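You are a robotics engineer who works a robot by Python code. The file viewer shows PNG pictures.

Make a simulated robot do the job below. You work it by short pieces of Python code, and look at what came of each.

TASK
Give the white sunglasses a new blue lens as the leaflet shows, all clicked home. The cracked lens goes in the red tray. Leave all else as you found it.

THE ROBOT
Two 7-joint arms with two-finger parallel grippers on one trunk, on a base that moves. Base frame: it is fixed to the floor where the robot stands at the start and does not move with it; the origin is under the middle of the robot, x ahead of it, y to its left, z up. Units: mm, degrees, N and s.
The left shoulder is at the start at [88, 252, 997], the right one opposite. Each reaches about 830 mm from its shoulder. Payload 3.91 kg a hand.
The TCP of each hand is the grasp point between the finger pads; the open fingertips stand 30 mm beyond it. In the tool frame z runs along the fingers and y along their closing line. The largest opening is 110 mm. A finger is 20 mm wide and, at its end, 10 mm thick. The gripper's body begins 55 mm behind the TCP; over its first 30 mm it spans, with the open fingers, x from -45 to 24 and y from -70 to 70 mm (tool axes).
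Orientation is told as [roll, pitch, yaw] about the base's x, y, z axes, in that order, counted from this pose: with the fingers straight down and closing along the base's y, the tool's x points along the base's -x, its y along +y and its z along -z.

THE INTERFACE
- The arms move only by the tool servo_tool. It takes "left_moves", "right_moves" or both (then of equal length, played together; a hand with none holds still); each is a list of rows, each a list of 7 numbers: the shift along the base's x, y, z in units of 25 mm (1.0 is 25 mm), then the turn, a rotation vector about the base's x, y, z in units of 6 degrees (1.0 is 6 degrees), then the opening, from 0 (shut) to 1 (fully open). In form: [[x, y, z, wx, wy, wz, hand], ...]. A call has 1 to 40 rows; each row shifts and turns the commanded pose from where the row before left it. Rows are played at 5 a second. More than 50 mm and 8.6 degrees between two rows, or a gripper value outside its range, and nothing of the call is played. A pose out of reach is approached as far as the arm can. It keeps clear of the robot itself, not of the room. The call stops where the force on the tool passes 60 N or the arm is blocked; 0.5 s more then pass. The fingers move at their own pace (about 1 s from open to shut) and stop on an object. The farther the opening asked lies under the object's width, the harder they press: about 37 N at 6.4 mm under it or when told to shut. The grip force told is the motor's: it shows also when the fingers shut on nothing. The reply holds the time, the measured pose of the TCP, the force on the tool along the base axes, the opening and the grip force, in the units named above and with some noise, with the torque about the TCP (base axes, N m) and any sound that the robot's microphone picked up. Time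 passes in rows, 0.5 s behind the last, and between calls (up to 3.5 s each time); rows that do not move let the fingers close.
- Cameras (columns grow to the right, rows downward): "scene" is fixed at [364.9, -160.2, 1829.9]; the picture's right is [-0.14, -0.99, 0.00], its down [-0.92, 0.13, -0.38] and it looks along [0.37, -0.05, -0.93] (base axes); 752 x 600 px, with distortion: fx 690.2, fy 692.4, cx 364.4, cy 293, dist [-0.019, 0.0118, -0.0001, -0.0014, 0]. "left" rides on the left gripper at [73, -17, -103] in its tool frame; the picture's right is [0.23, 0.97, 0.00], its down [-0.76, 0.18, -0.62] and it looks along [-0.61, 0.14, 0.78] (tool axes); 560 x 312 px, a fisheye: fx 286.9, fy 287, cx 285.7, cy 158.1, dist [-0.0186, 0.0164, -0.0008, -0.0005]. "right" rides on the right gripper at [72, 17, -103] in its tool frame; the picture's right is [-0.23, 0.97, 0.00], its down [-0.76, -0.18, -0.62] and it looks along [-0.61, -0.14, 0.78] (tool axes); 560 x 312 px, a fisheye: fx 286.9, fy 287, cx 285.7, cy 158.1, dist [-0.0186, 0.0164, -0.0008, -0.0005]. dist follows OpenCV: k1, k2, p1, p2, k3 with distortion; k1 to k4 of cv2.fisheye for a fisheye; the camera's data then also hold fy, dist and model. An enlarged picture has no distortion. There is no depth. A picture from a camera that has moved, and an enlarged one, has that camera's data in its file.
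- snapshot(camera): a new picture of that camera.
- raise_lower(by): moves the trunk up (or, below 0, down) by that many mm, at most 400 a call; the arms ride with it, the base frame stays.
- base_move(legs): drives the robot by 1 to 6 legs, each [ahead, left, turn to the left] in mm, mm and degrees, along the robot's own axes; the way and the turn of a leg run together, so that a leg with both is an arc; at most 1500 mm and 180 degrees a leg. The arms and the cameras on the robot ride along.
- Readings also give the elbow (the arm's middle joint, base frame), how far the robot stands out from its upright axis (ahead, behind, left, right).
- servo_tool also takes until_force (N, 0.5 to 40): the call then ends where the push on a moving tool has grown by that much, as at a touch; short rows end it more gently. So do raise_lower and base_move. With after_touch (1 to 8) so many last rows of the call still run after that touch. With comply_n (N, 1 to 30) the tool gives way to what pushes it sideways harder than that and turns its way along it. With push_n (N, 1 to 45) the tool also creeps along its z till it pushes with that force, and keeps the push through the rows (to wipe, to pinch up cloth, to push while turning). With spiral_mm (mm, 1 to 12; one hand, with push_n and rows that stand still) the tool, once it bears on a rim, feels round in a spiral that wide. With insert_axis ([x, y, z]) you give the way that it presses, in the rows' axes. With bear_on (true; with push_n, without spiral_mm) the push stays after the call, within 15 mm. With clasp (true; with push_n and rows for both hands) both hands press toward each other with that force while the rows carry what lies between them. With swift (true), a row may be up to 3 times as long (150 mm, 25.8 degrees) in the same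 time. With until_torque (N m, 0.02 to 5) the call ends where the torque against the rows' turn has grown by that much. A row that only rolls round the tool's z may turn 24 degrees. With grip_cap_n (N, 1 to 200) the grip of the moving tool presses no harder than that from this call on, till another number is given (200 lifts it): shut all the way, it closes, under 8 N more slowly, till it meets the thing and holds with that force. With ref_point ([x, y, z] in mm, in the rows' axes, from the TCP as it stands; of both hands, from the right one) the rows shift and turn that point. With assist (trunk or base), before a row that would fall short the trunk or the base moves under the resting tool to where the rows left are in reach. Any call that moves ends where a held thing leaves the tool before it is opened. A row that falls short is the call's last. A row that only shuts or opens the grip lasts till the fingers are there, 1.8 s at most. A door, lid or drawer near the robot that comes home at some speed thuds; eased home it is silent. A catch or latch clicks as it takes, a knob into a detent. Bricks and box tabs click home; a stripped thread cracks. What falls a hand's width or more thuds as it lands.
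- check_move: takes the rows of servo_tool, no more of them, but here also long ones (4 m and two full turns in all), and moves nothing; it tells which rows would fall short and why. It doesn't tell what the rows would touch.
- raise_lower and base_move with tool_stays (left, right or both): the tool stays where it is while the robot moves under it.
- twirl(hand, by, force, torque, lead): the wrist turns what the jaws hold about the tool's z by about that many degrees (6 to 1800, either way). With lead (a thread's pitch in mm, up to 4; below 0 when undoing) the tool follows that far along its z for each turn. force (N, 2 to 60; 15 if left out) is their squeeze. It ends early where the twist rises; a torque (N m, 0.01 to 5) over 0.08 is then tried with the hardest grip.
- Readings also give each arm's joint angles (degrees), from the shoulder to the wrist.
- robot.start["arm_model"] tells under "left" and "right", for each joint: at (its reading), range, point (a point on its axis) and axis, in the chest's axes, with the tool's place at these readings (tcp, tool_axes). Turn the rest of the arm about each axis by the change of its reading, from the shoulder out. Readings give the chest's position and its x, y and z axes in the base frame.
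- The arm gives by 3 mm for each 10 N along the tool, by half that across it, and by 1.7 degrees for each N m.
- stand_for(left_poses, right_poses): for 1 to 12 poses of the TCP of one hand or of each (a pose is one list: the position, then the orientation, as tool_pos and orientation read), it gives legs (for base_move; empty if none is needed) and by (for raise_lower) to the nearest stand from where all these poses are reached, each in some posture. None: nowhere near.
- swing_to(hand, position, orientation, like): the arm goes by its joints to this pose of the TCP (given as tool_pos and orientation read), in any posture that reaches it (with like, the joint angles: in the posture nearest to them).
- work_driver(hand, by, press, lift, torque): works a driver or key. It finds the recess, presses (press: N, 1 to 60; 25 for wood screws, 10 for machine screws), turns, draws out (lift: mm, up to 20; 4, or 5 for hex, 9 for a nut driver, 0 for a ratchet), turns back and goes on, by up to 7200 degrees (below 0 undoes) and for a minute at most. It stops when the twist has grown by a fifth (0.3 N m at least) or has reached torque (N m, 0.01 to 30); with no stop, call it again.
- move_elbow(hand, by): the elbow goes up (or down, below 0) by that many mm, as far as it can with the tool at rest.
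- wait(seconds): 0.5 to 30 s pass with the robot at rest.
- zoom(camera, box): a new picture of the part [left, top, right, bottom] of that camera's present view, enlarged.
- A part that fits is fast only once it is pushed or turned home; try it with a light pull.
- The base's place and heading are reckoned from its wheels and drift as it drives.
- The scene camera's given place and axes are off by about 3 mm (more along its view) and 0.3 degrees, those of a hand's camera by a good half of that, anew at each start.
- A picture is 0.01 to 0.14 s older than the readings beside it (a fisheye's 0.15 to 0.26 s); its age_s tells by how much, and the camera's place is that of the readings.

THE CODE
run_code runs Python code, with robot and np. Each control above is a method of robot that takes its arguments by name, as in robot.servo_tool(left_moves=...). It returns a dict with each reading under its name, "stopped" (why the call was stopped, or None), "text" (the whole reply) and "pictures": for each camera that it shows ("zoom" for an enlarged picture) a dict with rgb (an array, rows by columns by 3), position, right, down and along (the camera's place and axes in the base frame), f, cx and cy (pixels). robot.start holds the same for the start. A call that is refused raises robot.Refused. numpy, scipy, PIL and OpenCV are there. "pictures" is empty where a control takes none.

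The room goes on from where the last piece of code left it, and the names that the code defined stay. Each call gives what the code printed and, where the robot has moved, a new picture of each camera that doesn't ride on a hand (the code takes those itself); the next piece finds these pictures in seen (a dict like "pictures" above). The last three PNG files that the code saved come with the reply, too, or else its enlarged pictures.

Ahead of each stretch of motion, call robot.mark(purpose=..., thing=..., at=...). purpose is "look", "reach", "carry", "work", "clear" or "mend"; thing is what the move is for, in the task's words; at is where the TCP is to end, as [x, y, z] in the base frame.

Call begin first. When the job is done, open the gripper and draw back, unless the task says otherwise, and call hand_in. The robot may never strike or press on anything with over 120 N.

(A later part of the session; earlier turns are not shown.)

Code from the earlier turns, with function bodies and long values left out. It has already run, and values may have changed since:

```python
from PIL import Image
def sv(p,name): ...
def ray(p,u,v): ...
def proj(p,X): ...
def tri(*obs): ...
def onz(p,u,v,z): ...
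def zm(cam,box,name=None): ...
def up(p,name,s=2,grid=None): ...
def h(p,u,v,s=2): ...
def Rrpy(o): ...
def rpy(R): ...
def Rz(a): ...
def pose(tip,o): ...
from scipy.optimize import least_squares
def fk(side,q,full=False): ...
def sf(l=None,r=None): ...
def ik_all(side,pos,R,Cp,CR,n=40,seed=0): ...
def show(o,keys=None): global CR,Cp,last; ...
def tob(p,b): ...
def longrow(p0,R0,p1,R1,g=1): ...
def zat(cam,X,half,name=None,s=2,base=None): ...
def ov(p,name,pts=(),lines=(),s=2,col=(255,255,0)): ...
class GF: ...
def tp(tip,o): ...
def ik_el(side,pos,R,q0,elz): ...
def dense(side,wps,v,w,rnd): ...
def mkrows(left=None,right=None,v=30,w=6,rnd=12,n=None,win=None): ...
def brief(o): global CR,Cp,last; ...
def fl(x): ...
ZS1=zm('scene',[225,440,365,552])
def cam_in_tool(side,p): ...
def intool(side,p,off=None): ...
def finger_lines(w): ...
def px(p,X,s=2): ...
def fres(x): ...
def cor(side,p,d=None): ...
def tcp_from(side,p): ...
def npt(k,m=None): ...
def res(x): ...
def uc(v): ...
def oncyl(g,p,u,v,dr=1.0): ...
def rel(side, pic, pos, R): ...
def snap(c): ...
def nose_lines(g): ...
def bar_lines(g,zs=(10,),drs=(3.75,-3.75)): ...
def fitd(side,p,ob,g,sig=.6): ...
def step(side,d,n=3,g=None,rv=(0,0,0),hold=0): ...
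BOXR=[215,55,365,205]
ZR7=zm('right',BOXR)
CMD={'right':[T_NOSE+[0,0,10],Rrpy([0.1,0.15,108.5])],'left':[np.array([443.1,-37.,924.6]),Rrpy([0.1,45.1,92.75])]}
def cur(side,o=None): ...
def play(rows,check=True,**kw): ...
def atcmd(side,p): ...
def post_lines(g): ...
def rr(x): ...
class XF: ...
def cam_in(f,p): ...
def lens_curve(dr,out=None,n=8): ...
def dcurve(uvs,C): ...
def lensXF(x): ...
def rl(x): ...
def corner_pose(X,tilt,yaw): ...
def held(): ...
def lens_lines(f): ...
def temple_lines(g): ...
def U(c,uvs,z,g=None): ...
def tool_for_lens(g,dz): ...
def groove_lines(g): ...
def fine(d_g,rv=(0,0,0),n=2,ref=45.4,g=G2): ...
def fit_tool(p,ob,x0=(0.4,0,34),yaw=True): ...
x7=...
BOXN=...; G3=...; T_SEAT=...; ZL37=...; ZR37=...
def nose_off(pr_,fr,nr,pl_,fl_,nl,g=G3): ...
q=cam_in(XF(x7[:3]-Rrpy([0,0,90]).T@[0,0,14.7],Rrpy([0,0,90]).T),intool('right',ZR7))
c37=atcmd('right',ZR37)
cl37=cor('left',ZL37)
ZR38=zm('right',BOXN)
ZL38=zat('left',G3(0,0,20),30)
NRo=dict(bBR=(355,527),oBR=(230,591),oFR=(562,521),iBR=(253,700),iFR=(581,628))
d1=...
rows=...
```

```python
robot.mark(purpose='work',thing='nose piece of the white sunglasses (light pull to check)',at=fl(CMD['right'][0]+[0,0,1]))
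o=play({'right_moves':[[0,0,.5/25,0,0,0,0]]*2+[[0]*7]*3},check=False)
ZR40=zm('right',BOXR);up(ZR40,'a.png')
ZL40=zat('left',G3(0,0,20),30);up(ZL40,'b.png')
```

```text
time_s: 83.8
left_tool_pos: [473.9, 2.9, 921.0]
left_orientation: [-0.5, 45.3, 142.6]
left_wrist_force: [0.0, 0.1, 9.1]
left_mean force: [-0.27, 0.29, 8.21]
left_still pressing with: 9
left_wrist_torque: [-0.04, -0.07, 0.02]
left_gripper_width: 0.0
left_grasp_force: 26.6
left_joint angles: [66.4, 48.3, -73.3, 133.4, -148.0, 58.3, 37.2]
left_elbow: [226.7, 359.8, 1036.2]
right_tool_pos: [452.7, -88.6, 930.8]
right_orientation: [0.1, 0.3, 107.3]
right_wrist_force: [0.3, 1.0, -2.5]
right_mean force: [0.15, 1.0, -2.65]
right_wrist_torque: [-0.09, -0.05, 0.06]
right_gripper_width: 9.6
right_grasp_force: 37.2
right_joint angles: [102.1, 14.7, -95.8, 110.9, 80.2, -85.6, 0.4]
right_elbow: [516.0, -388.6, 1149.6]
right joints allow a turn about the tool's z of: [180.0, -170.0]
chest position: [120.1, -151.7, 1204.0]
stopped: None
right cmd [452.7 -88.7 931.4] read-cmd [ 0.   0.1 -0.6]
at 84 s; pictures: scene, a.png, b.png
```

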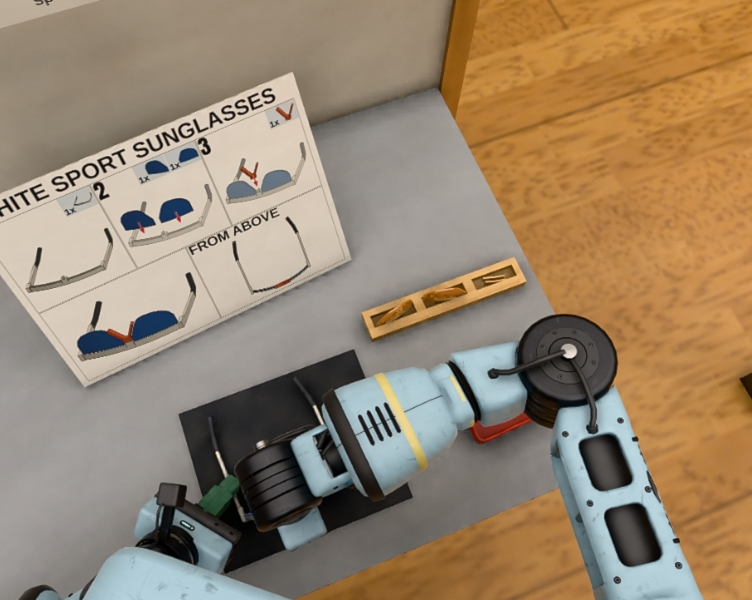

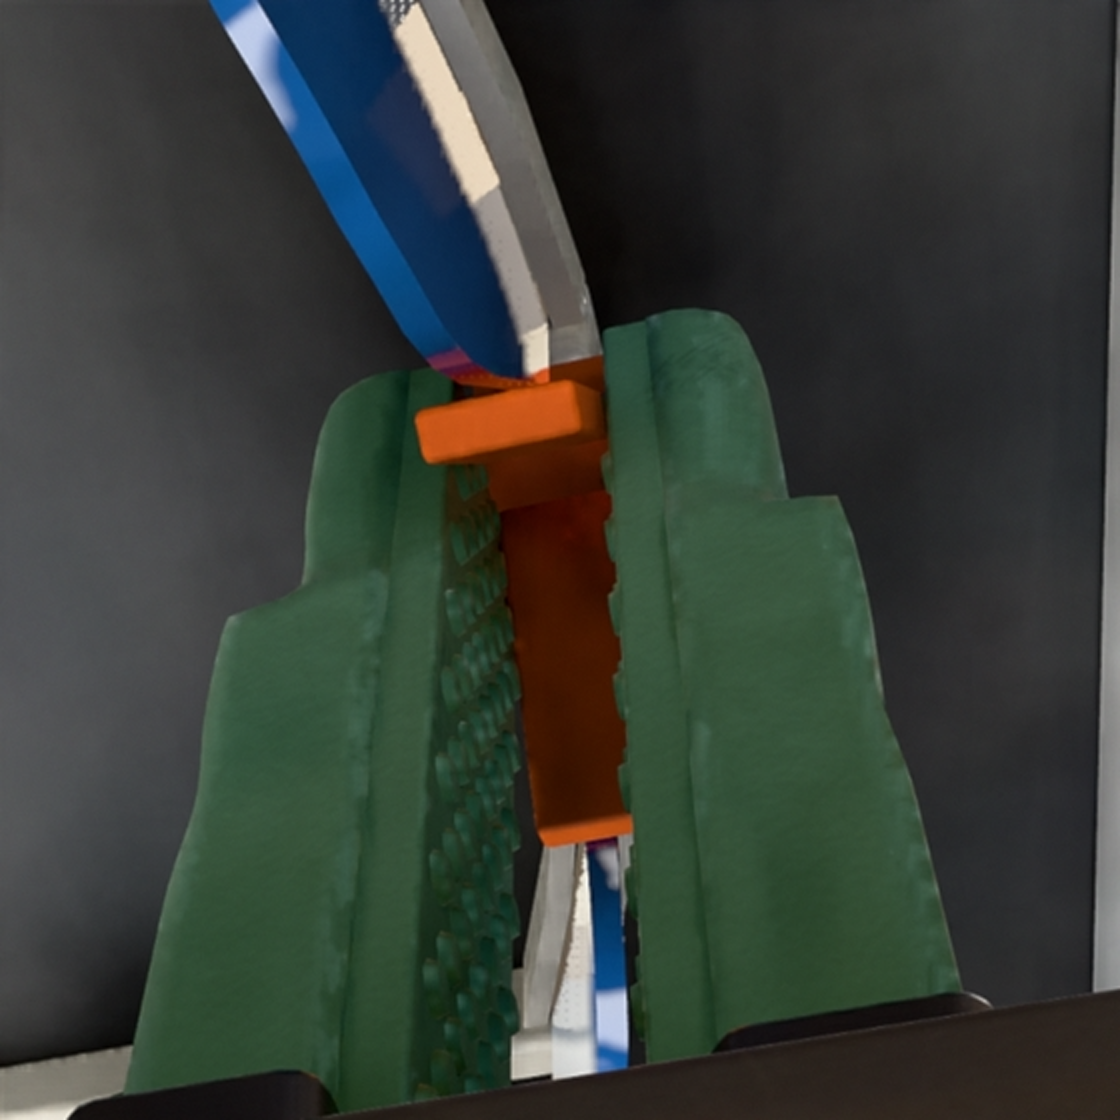

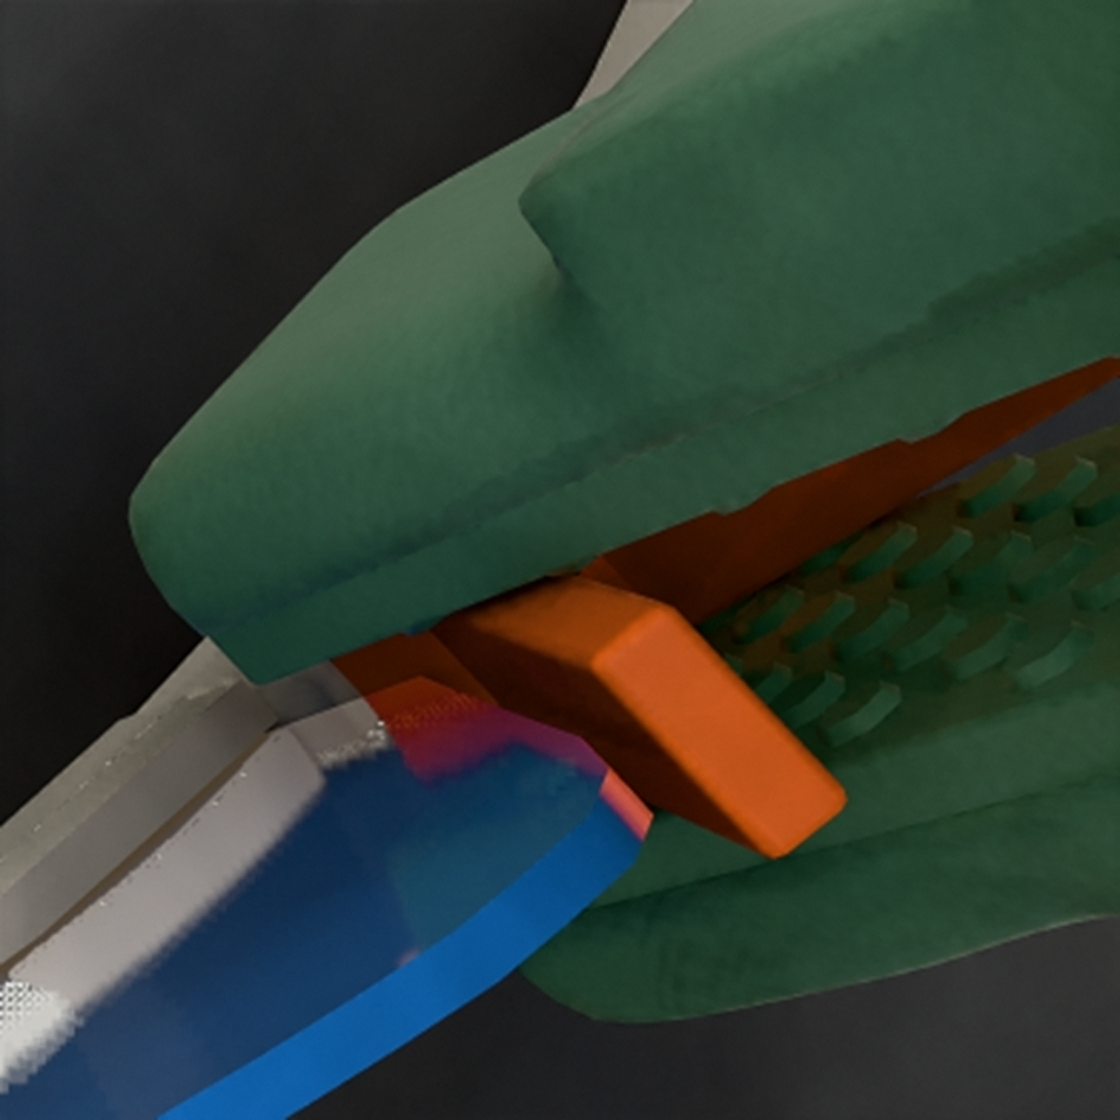

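```python
robot.mark(purpose='clear',thing='white sunglasses',at=[455,-225,1050])
o=play({'right_moves':[[0,0,-.9/25,0,0,0,0],[0,0,0,0,0,0,.22]]},check=False)
pr,Rr=cur('right');pl,Rl=cur('left')
rows=mkrows(right=[(pr+[0,0,55],Rr,.4),(np.array([455,-225,1050.]),Rr,1)],
            left=[(pl+[0,0,30],Rl,0),(pl+[-4,25,70],Rl,.15),(np.array([465,85,1045.]),Rl,1)],v=20,rnd=10,win={'left':(.1,1)})
o=play(rows)
ZF=zm('scene',[195,365,375,545],'a.png')
Lf=snap('left');Rf=snap('right');print(proj(Lf,G3(5,0,20)),proj(Rf,G3(5,0,20)))
up(Lf,'b.png');up(Rf,'c.png')
```

```text
time_s: 84.5
left_tool_pos: [474.5, 2.8, 918.9]
left_orientation: [-0.5, 45.3, 142.6]
left_wrist_force: [-0.3, 0.3, 8.2]
left_still pressing with: 9
left_wrist_torque: [-0.06, -0.08, 0.01]
left_gripper_width: 0.0
left_grasp_force: 27.0
left_joint angles: [66.4, 48.4, -73.3, 133.4, -148.0, 58.3, 37.2]
left_elbow: [222.3, 358.0, 1038.9]
right_tool_pos: [451.7, -88.2, 930.4]
right_orientation: [0.0, 0.2, 106.9]
right_wrist_force: [0.3, 0.7, -0.1]
right_wrist_torque: [0.03, 0.0, -0.02]
right_gripper_width: 24.7
right_grasp_force: 0.0
right_joint angles: [102.1, 14.7, -95.7, 110.9, 80.2, -85.7, 0.9]
right_elbow: [516.0, -388.6, 1149.6]
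right joints allow a turn about the tool's z of: [180.0, -170.0]
chest position: [119.9, -151.9, 1204.0]
stopped: None
right cmd [452.7 -88.7 930.5] read-cmd [-1.   0.5 -0.1]
time_s: 87.4
left_tool_pos: [465.7, 83.6, 1039.8]
left_orientation: [-0.2, 44.7, 143.0]
left_wrist_force: [-1.0, 0.1, -0.2]
left_wrist_torque: [0.02, 0.0, -0.01]
left_gripper_width: 110.1
left_grasp_force: 0.0
left_joint angles: [80.2, 65.7, -62.1, 140.6, -116.8, 58.6, 27.6]
left_elbow: [183.4, 417.1, 1129.9]
right_tool_pos: [454.0, -225.5, 1048.7]
right_orientation: [0.0, -0.2, 107.3]
right_wrist_force: [-0.2, 0.6, 0.7]
right_wrist_torque: [-0.02, 0.01, -0.01]
right_gripper_width: 108.2
right_grasp_force: 0.0
right_joint angles: [112.3, 39.9, -83.6, 131.4, 96.5, -94.5, -4.6]
right_elbow: [493.4, -532.1, 1208.8]
left joints allow a turn about the tool's z of: [210.0, -150.0]
right joints allow a turn about the tool's z of: [180.0, -160.0]
chest position: [120.6, -151.9, 1203.2]
stopped: None
left cmd [ 465.   85. 1045.] read-cmd [ 0.7 -1.4 -5.2]
  (cmd reset to reading)
right cmd [ 455. -225. 1050.] read-cmd [-1.  -0.5 -1.3]
[[406.56  99.94]] [[274.58 166.  ]]
at 87 s; pictures: scene, a.png, b.png, c.png
```

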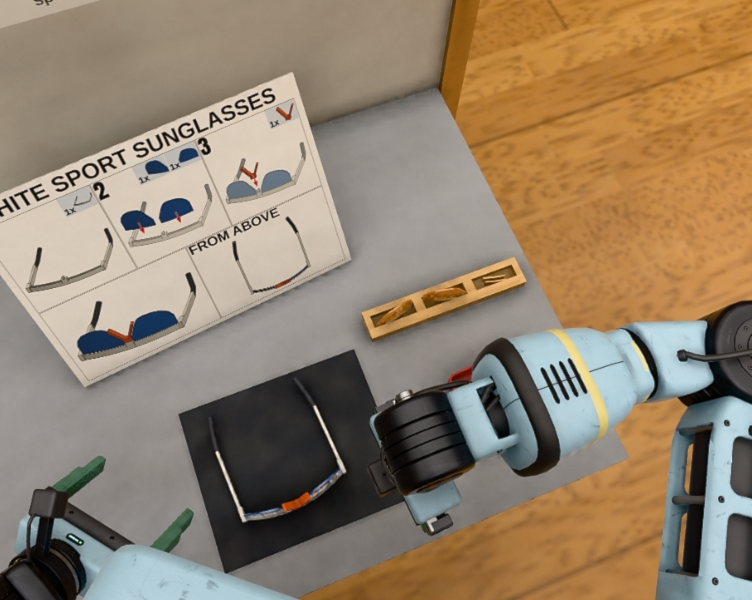

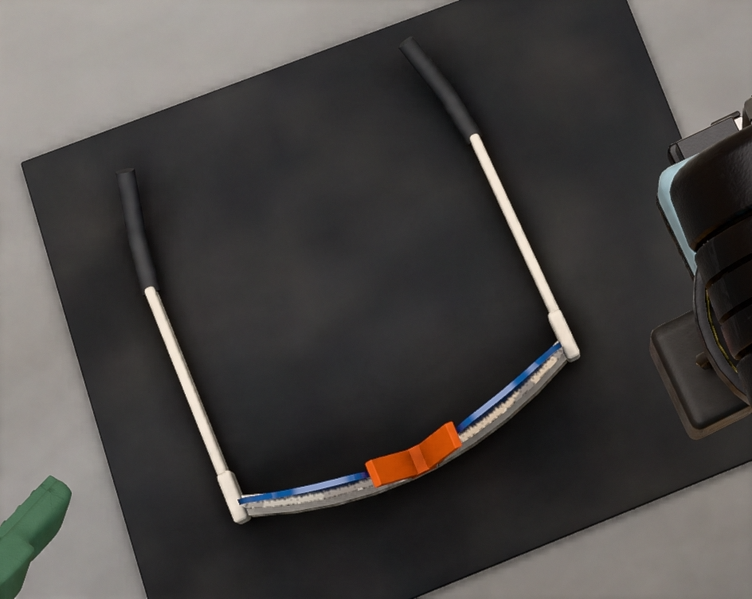

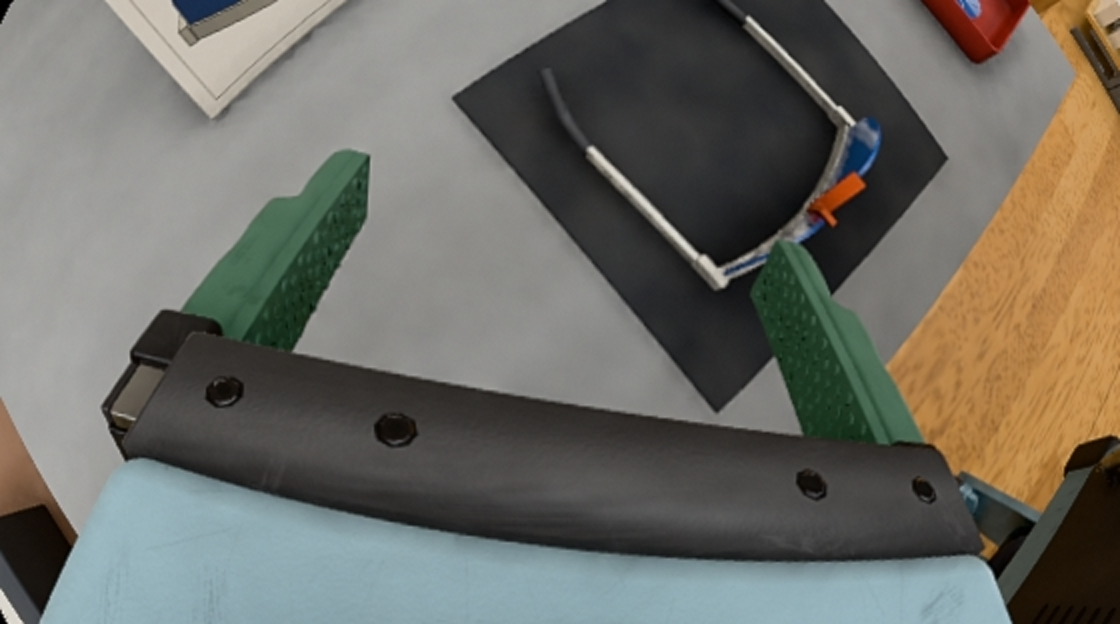

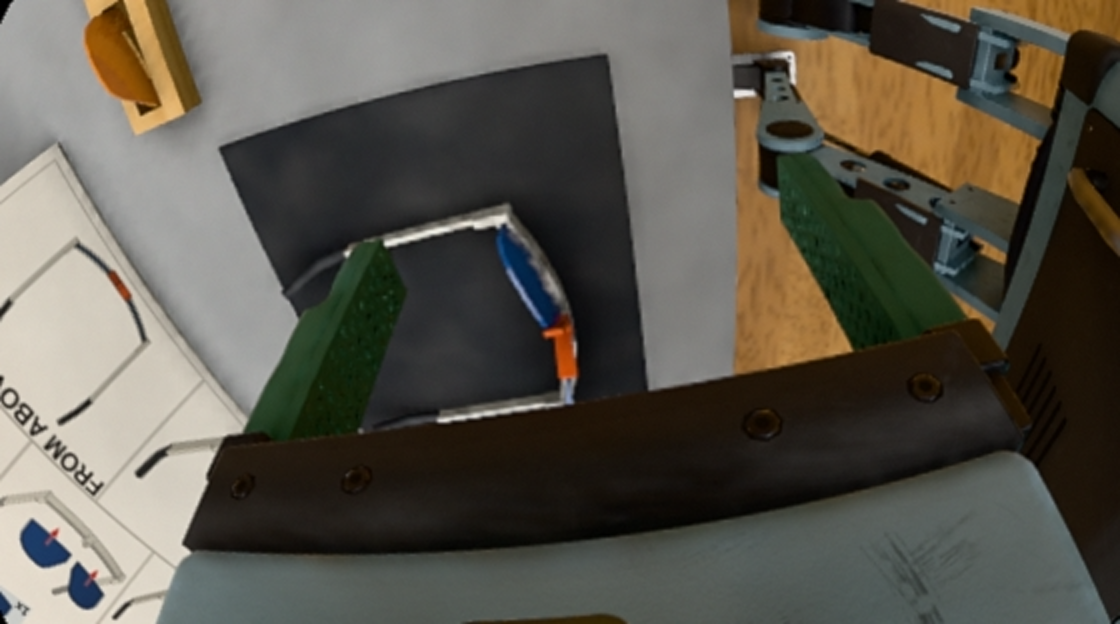

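```python
ZS9=zm('scene',[225,440,365,552])
Image.fromarray(np.vstack([ZS1['rgb'][80:480],ZS9['rgb'][80:480]])).save('a.png')
zm('left',[455,0,525,40],'b.png')
z=zat('left',G3(0,0,25),40);up(z,'c.png')
```

```text
at 87 s; pictures: a.png, b.png, c.png
```

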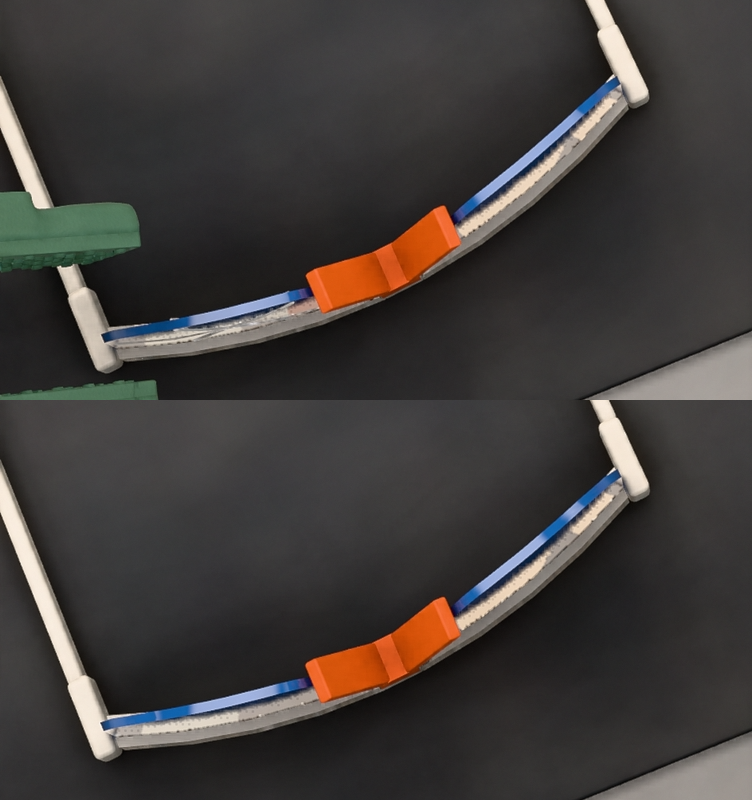

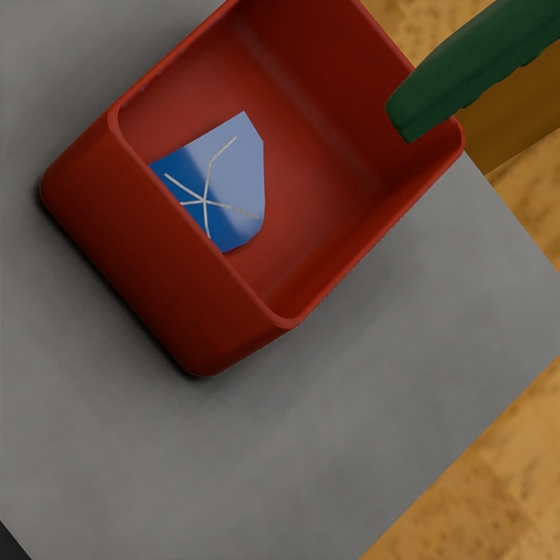

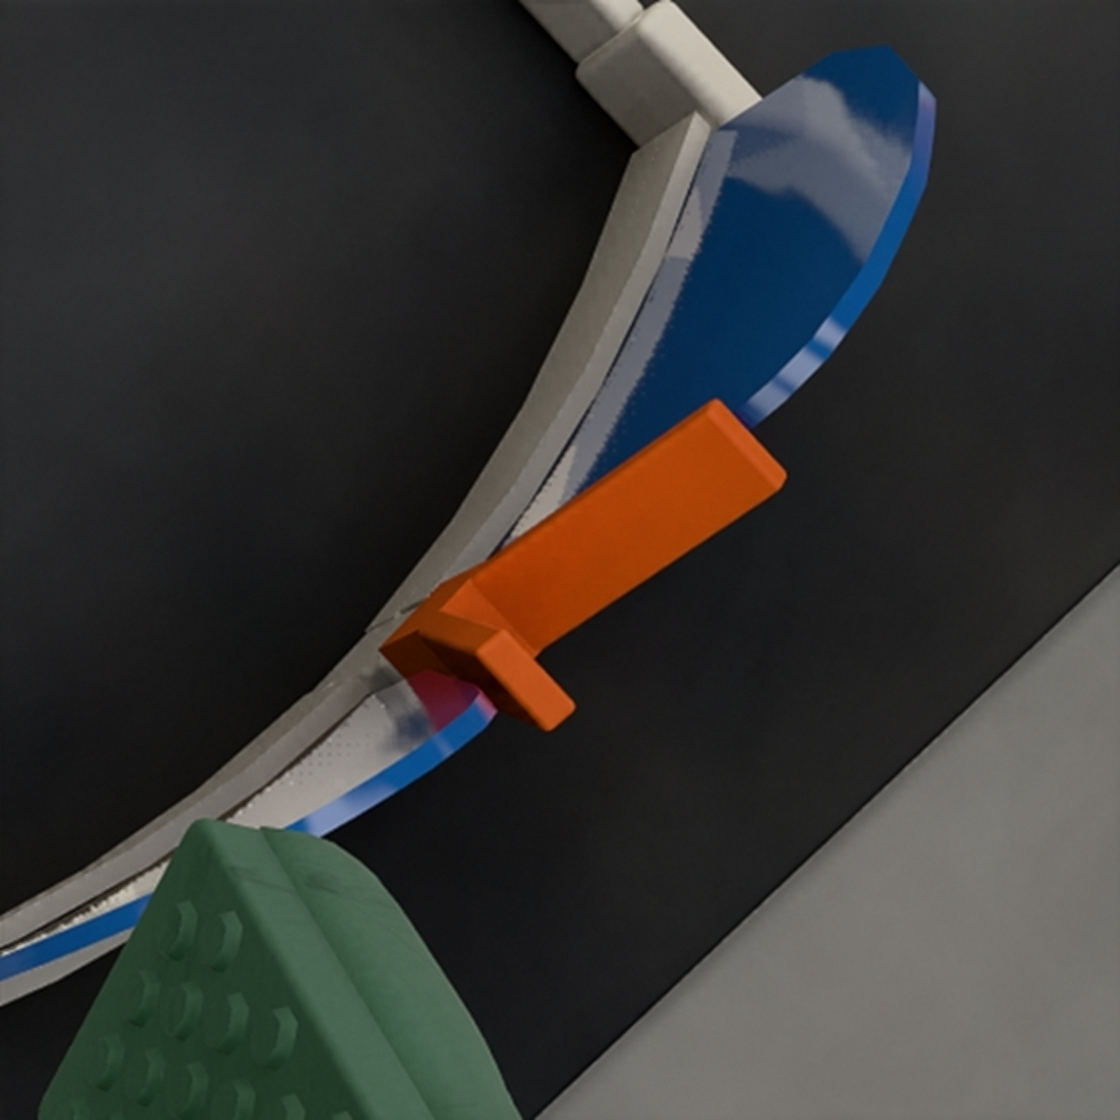

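Request:
hand_in()

```text
Handed in.
```

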